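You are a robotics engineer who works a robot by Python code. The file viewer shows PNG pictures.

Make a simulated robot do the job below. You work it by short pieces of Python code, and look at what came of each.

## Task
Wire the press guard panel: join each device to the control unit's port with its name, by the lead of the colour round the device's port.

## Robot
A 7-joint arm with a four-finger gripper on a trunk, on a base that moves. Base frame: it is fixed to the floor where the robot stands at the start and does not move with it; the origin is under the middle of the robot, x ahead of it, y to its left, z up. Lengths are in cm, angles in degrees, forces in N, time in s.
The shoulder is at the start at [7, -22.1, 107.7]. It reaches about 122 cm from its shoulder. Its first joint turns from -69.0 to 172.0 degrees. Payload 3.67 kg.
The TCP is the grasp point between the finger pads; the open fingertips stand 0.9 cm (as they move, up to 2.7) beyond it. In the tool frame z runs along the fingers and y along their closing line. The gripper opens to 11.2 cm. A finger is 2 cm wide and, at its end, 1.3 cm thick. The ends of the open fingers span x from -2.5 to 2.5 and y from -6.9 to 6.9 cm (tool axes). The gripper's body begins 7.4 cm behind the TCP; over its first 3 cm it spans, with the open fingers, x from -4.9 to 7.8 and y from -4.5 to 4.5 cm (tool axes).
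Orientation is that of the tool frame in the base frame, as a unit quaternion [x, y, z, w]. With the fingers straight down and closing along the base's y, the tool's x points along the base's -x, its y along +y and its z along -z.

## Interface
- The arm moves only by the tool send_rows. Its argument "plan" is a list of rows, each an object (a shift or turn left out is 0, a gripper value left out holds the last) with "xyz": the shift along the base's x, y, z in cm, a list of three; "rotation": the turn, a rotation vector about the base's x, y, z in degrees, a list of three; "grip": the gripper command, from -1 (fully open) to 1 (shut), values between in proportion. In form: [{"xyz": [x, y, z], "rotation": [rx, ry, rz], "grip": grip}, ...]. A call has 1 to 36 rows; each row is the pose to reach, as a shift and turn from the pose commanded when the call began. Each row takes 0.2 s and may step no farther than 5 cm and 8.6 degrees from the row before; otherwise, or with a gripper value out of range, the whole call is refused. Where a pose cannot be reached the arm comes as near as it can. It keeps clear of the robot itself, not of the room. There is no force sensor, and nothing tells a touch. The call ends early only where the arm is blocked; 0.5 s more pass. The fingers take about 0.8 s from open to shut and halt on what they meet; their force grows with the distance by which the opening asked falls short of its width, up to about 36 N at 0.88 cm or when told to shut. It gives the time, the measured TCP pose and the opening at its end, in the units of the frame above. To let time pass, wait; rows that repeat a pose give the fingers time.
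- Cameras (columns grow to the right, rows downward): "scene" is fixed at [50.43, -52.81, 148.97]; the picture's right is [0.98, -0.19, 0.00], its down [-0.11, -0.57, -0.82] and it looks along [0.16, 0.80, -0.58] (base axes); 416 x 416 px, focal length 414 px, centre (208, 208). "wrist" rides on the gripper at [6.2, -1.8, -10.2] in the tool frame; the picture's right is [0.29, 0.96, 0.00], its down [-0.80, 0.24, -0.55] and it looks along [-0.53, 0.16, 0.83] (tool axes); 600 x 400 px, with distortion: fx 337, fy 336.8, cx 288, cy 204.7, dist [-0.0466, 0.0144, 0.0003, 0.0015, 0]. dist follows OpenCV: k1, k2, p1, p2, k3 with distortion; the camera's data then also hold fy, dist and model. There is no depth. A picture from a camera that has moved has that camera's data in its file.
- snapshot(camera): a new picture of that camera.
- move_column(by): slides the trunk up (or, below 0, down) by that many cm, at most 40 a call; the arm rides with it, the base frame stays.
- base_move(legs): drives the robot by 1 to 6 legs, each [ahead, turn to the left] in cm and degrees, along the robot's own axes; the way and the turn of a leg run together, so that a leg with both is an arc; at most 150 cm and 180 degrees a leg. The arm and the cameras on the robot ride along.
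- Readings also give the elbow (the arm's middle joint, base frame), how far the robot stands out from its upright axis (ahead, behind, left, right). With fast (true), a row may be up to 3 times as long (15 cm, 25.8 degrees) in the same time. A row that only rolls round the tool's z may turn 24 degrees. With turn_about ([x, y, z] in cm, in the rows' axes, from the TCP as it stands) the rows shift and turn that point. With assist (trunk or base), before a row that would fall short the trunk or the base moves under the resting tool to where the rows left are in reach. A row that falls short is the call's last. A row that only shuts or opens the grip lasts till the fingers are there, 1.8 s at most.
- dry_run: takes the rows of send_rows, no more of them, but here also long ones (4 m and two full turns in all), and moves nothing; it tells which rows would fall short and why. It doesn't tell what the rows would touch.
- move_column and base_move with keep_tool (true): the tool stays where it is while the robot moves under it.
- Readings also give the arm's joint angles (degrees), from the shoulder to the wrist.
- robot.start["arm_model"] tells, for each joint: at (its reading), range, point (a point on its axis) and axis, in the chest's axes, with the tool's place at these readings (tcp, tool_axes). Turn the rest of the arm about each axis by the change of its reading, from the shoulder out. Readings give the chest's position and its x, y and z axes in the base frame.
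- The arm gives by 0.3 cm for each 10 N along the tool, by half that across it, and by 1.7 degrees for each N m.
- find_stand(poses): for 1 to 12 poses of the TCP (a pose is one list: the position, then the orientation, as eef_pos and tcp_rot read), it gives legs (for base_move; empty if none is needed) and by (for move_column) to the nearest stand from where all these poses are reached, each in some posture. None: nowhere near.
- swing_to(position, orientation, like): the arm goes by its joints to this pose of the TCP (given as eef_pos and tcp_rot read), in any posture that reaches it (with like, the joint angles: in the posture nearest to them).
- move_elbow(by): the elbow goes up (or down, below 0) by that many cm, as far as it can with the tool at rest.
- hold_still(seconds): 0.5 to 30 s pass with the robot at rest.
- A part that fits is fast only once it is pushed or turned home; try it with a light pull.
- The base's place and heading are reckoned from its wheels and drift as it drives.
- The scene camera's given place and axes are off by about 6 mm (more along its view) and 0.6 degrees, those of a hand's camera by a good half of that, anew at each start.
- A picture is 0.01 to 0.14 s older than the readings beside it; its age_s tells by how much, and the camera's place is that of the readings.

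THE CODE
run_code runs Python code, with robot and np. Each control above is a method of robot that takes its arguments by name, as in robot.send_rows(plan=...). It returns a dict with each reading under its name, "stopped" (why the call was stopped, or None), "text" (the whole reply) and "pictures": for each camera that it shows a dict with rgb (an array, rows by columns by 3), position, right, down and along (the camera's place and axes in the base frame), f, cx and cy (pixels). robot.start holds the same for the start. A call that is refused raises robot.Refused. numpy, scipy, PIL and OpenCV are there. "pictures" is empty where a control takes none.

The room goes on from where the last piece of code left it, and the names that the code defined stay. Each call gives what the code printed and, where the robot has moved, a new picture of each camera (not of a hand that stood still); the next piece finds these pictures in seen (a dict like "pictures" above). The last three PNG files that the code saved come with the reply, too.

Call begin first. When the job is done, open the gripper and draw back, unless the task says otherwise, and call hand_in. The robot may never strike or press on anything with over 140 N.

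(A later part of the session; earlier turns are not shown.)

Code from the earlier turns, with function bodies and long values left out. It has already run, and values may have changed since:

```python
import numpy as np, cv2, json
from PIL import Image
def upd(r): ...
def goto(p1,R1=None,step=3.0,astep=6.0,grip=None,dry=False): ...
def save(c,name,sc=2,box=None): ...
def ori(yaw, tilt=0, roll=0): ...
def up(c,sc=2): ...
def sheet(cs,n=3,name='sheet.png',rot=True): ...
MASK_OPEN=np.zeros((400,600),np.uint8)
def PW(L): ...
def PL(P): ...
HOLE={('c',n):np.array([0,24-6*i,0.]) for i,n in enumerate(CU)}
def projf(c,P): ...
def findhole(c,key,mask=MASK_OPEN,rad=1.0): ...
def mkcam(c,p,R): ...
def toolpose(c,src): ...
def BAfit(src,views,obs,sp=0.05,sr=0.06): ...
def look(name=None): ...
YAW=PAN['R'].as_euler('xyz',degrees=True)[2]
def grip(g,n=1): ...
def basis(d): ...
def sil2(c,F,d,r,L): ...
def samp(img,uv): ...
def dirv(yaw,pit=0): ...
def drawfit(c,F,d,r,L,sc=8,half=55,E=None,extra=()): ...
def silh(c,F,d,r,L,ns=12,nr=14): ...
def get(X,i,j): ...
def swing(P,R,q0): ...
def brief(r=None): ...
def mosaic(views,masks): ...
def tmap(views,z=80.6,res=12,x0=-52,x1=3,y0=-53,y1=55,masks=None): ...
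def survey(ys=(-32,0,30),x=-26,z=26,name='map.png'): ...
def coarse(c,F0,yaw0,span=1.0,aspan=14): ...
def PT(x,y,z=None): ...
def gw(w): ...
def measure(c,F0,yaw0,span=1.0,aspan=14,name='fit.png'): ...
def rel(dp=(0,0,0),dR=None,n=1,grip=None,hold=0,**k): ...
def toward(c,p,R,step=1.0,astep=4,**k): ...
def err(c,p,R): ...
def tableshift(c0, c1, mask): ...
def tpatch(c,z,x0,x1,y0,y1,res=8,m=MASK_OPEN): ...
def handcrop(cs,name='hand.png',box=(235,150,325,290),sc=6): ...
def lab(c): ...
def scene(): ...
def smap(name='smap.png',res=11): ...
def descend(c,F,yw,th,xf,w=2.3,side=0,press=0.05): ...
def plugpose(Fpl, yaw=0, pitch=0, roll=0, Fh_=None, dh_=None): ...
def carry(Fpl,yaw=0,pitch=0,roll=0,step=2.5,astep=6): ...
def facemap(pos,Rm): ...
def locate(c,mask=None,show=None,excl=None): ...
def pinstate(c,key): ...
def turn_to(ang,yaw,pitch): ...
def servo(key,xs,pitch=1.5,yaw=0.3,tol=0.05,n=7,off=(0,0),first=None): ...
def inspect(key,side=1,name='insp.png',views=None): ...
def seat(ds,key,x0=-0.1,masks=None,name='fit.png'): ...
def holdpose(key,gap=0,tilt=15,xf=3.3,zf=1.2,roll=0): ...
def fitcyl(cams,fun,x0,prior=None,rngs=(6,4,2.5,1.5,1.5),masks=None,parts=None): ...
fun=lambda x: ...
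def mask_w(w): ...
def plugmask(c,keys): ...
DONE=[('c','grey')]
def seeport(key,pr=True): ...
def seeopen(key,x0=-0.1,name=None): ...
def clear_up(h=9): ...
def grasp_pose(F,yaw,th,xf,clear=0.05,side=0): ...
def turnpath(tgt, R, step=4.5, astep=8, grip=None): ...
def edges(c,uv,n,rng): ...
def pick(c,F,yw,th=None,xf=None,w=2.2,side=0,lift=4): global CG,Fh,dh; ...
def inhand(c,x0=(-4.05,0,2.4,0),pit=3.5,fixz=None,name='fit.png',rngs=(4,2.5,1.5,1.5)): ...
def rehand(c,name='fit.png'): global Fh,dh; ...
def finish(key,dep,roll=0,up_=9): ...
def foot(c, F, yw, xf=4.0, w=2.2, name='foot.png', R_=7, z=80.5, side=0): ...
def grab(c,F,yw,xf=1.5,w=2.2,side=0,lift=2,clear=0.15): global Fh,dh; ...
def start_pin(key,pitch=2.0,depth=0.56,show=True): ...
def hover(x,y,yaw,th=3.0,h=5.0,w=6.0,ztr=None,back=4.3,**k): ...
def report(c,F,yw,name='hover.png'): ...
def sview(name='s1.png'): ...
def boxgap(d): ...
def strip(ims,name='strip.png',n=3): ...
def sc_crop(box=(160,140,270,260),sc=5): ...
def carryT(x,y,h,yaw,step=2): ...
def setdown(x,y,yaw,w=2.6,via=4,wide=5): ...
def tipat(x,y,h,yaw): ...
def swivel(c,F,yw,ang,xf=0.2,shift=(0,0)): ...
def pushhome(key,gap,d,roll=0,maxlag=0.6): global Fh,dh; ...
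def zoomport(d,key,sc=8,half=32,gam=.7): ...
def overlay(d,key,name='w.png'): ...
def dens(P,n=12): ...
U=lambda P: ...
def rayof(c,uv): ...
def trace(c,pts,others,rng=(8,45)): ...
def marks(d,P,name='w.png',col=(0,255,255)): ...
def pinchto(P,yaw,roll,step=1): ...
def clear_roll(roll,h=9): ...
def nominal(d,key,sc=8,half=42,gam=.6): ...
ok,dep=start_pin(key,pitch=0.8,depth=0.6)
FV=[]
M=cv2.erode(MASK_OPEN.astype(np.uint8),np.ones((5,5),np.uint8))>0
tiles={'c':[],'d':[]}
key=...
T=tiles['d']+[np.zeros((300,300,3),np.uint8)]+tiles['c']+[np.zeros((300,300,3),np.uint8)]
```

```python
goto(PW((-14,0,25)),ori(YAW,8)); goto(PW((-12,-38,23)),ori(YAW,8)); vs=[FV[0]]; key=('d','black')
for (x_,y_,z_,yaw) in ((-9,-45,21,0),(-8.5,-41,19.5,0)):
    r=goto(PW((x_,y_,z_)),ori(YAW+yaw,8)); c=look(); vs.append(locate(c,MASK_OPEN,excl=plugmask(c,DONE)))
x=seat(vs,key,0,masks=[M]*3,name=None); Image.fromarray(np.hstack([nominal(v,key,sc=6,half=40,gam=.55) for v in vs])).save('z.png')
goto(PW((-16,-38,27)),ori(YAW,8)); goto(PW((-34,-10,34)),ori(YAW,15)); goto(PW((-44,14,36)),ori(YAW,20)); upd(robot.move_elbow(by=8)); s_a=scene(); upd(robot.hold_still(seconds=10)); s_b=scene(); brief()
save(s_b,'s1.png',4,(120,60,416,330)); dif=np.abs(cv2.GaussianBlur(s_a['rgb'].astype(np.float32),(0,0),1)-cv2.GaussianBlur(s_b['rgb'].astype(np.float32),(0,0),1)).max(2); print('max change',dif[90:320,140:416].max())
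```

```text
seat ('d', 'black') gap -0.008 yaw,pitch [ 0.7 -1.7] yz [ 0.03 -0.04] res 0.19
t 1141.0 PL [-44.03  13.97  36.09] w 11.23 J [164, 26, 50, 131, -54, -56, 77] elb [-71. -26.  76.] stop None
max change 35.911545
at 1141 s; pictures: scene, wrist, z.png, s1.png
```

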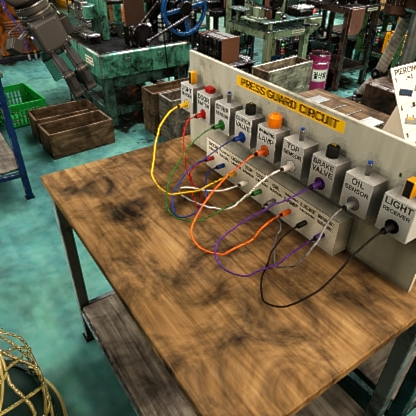

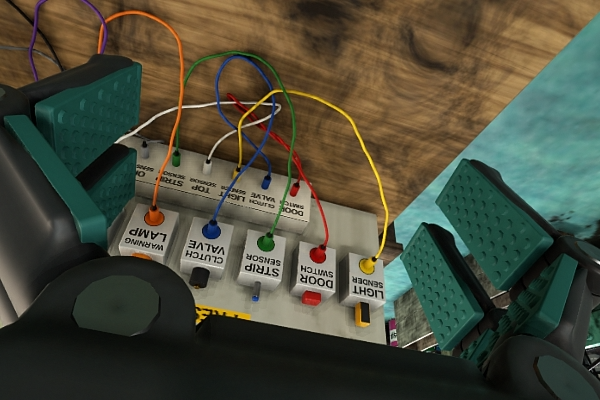

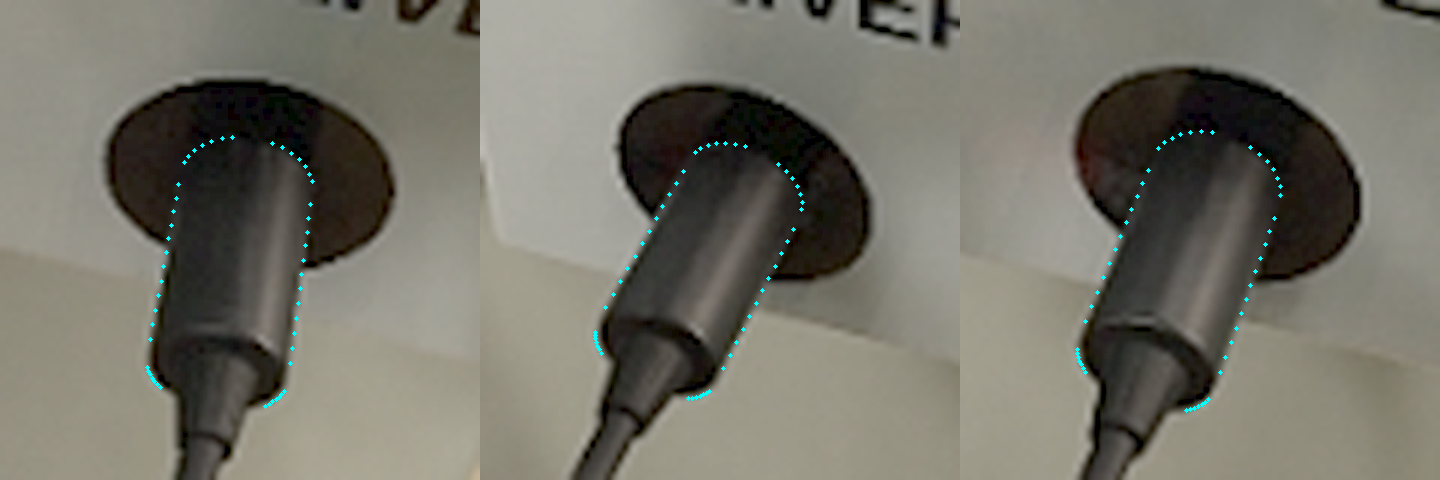

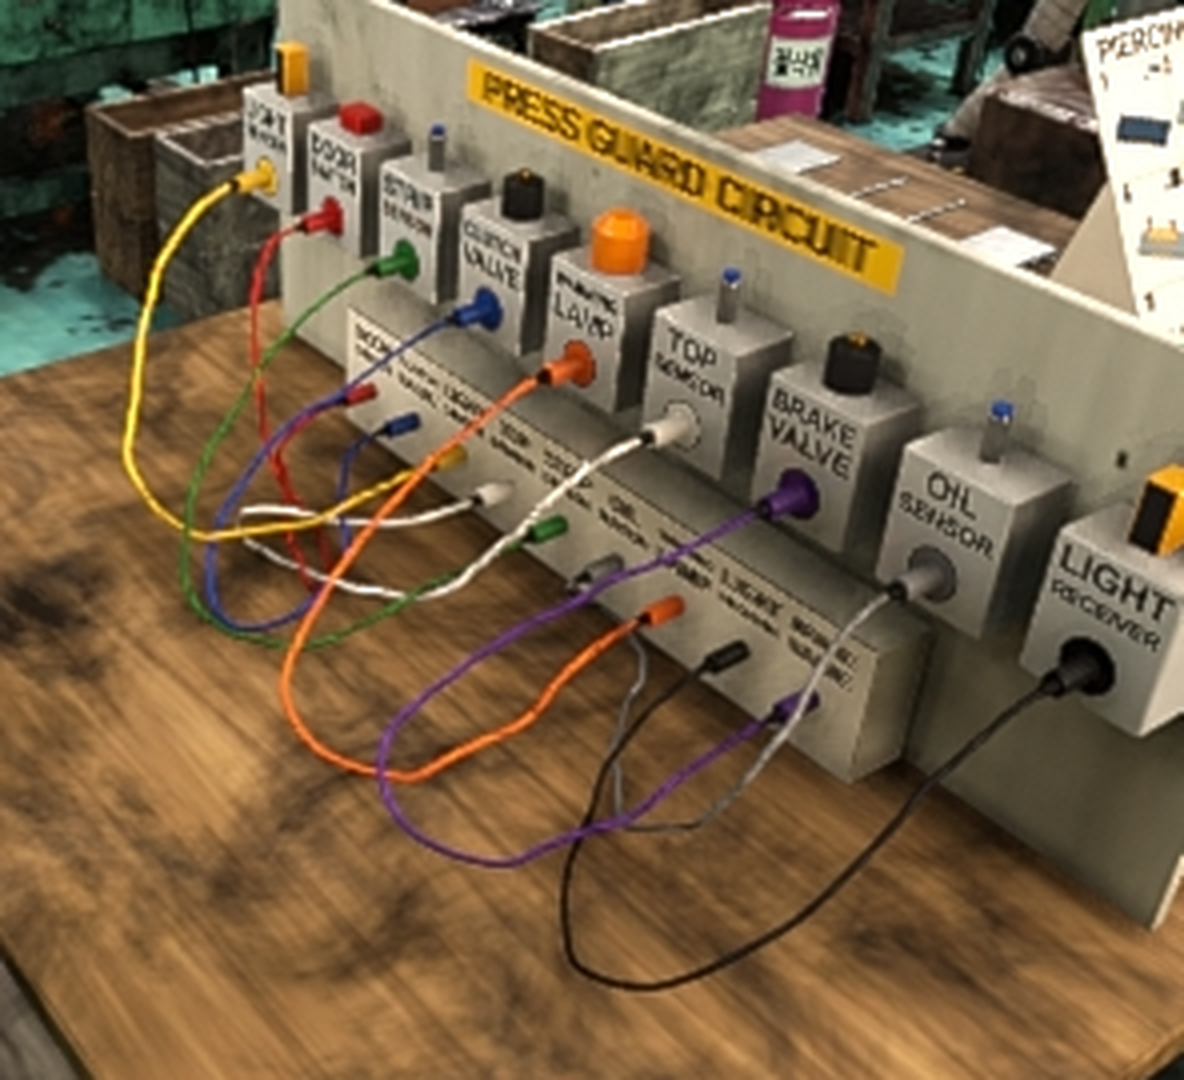

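```python
s_c=scene(); dif2=np.abs(cv2.GaussianBlur(s_c['rgb'].astype(np.float32),(0,0),1)-cv2.GaussianBlur(s_b['rgb'].astype(np.float32),(0,0),1)).max(2)
f=lambda D:np.repeat(np.clip(D*6,0,255).astype(np.uint8)[...,None],3,2)
o=np.vstack([np.hstack([s_a['rgb'][70:330,130:416],s_b['rgb'][70:330,130:416]]),np.hstack([f(dif)[70:330,130:416],f(dif2)[70:330,130:416]])]); Image.fromarray(o).resize((o.shape[1]*2,o.shape[0]*2),Image.BICUBIC).save('z.png'); print(dif2[90:320,140:416].max())
```

```text
2.2864532
at 1141 s; pictures: z.png
```

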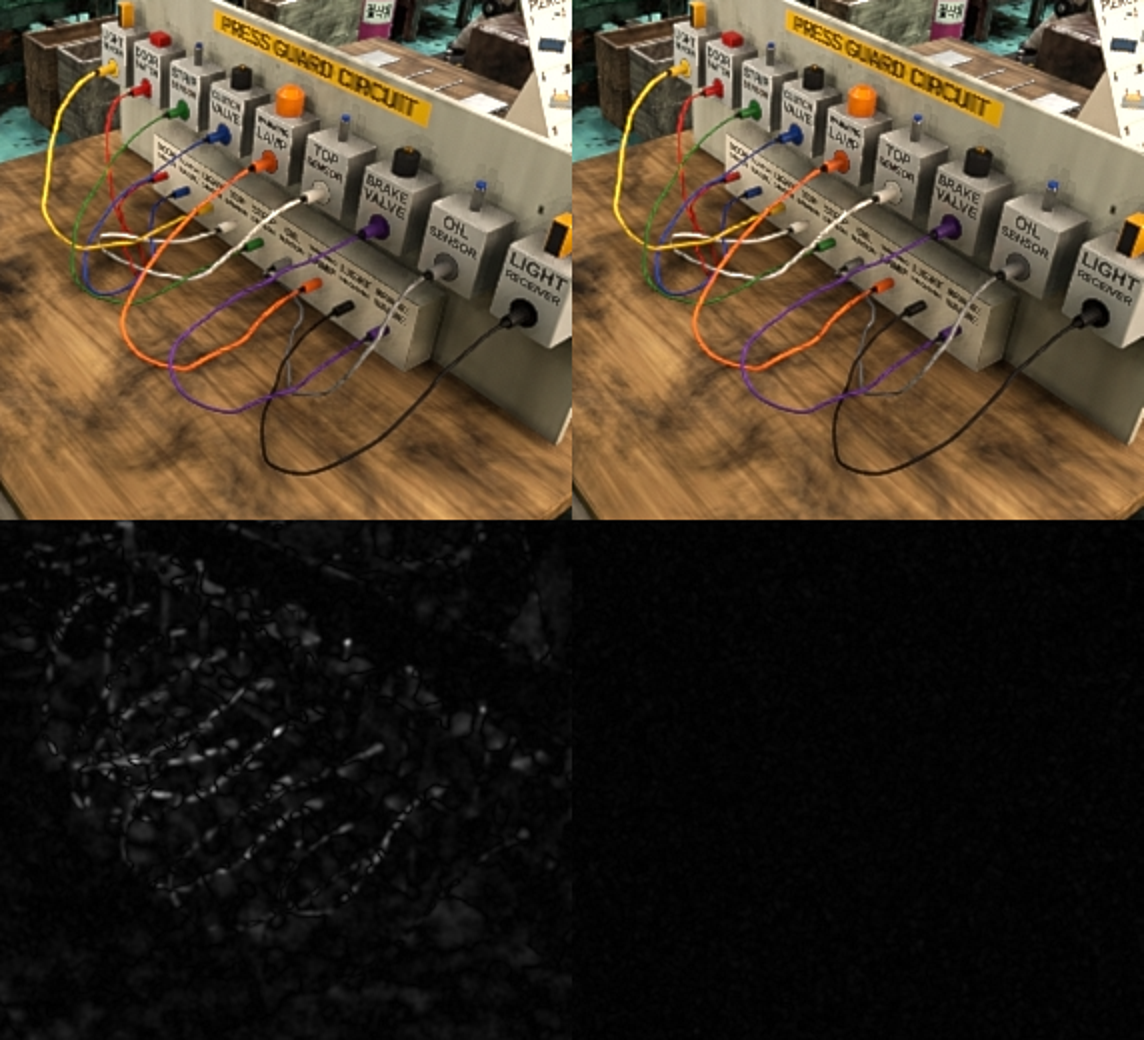

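Request:
hand_in()

```text
Handed in.
```

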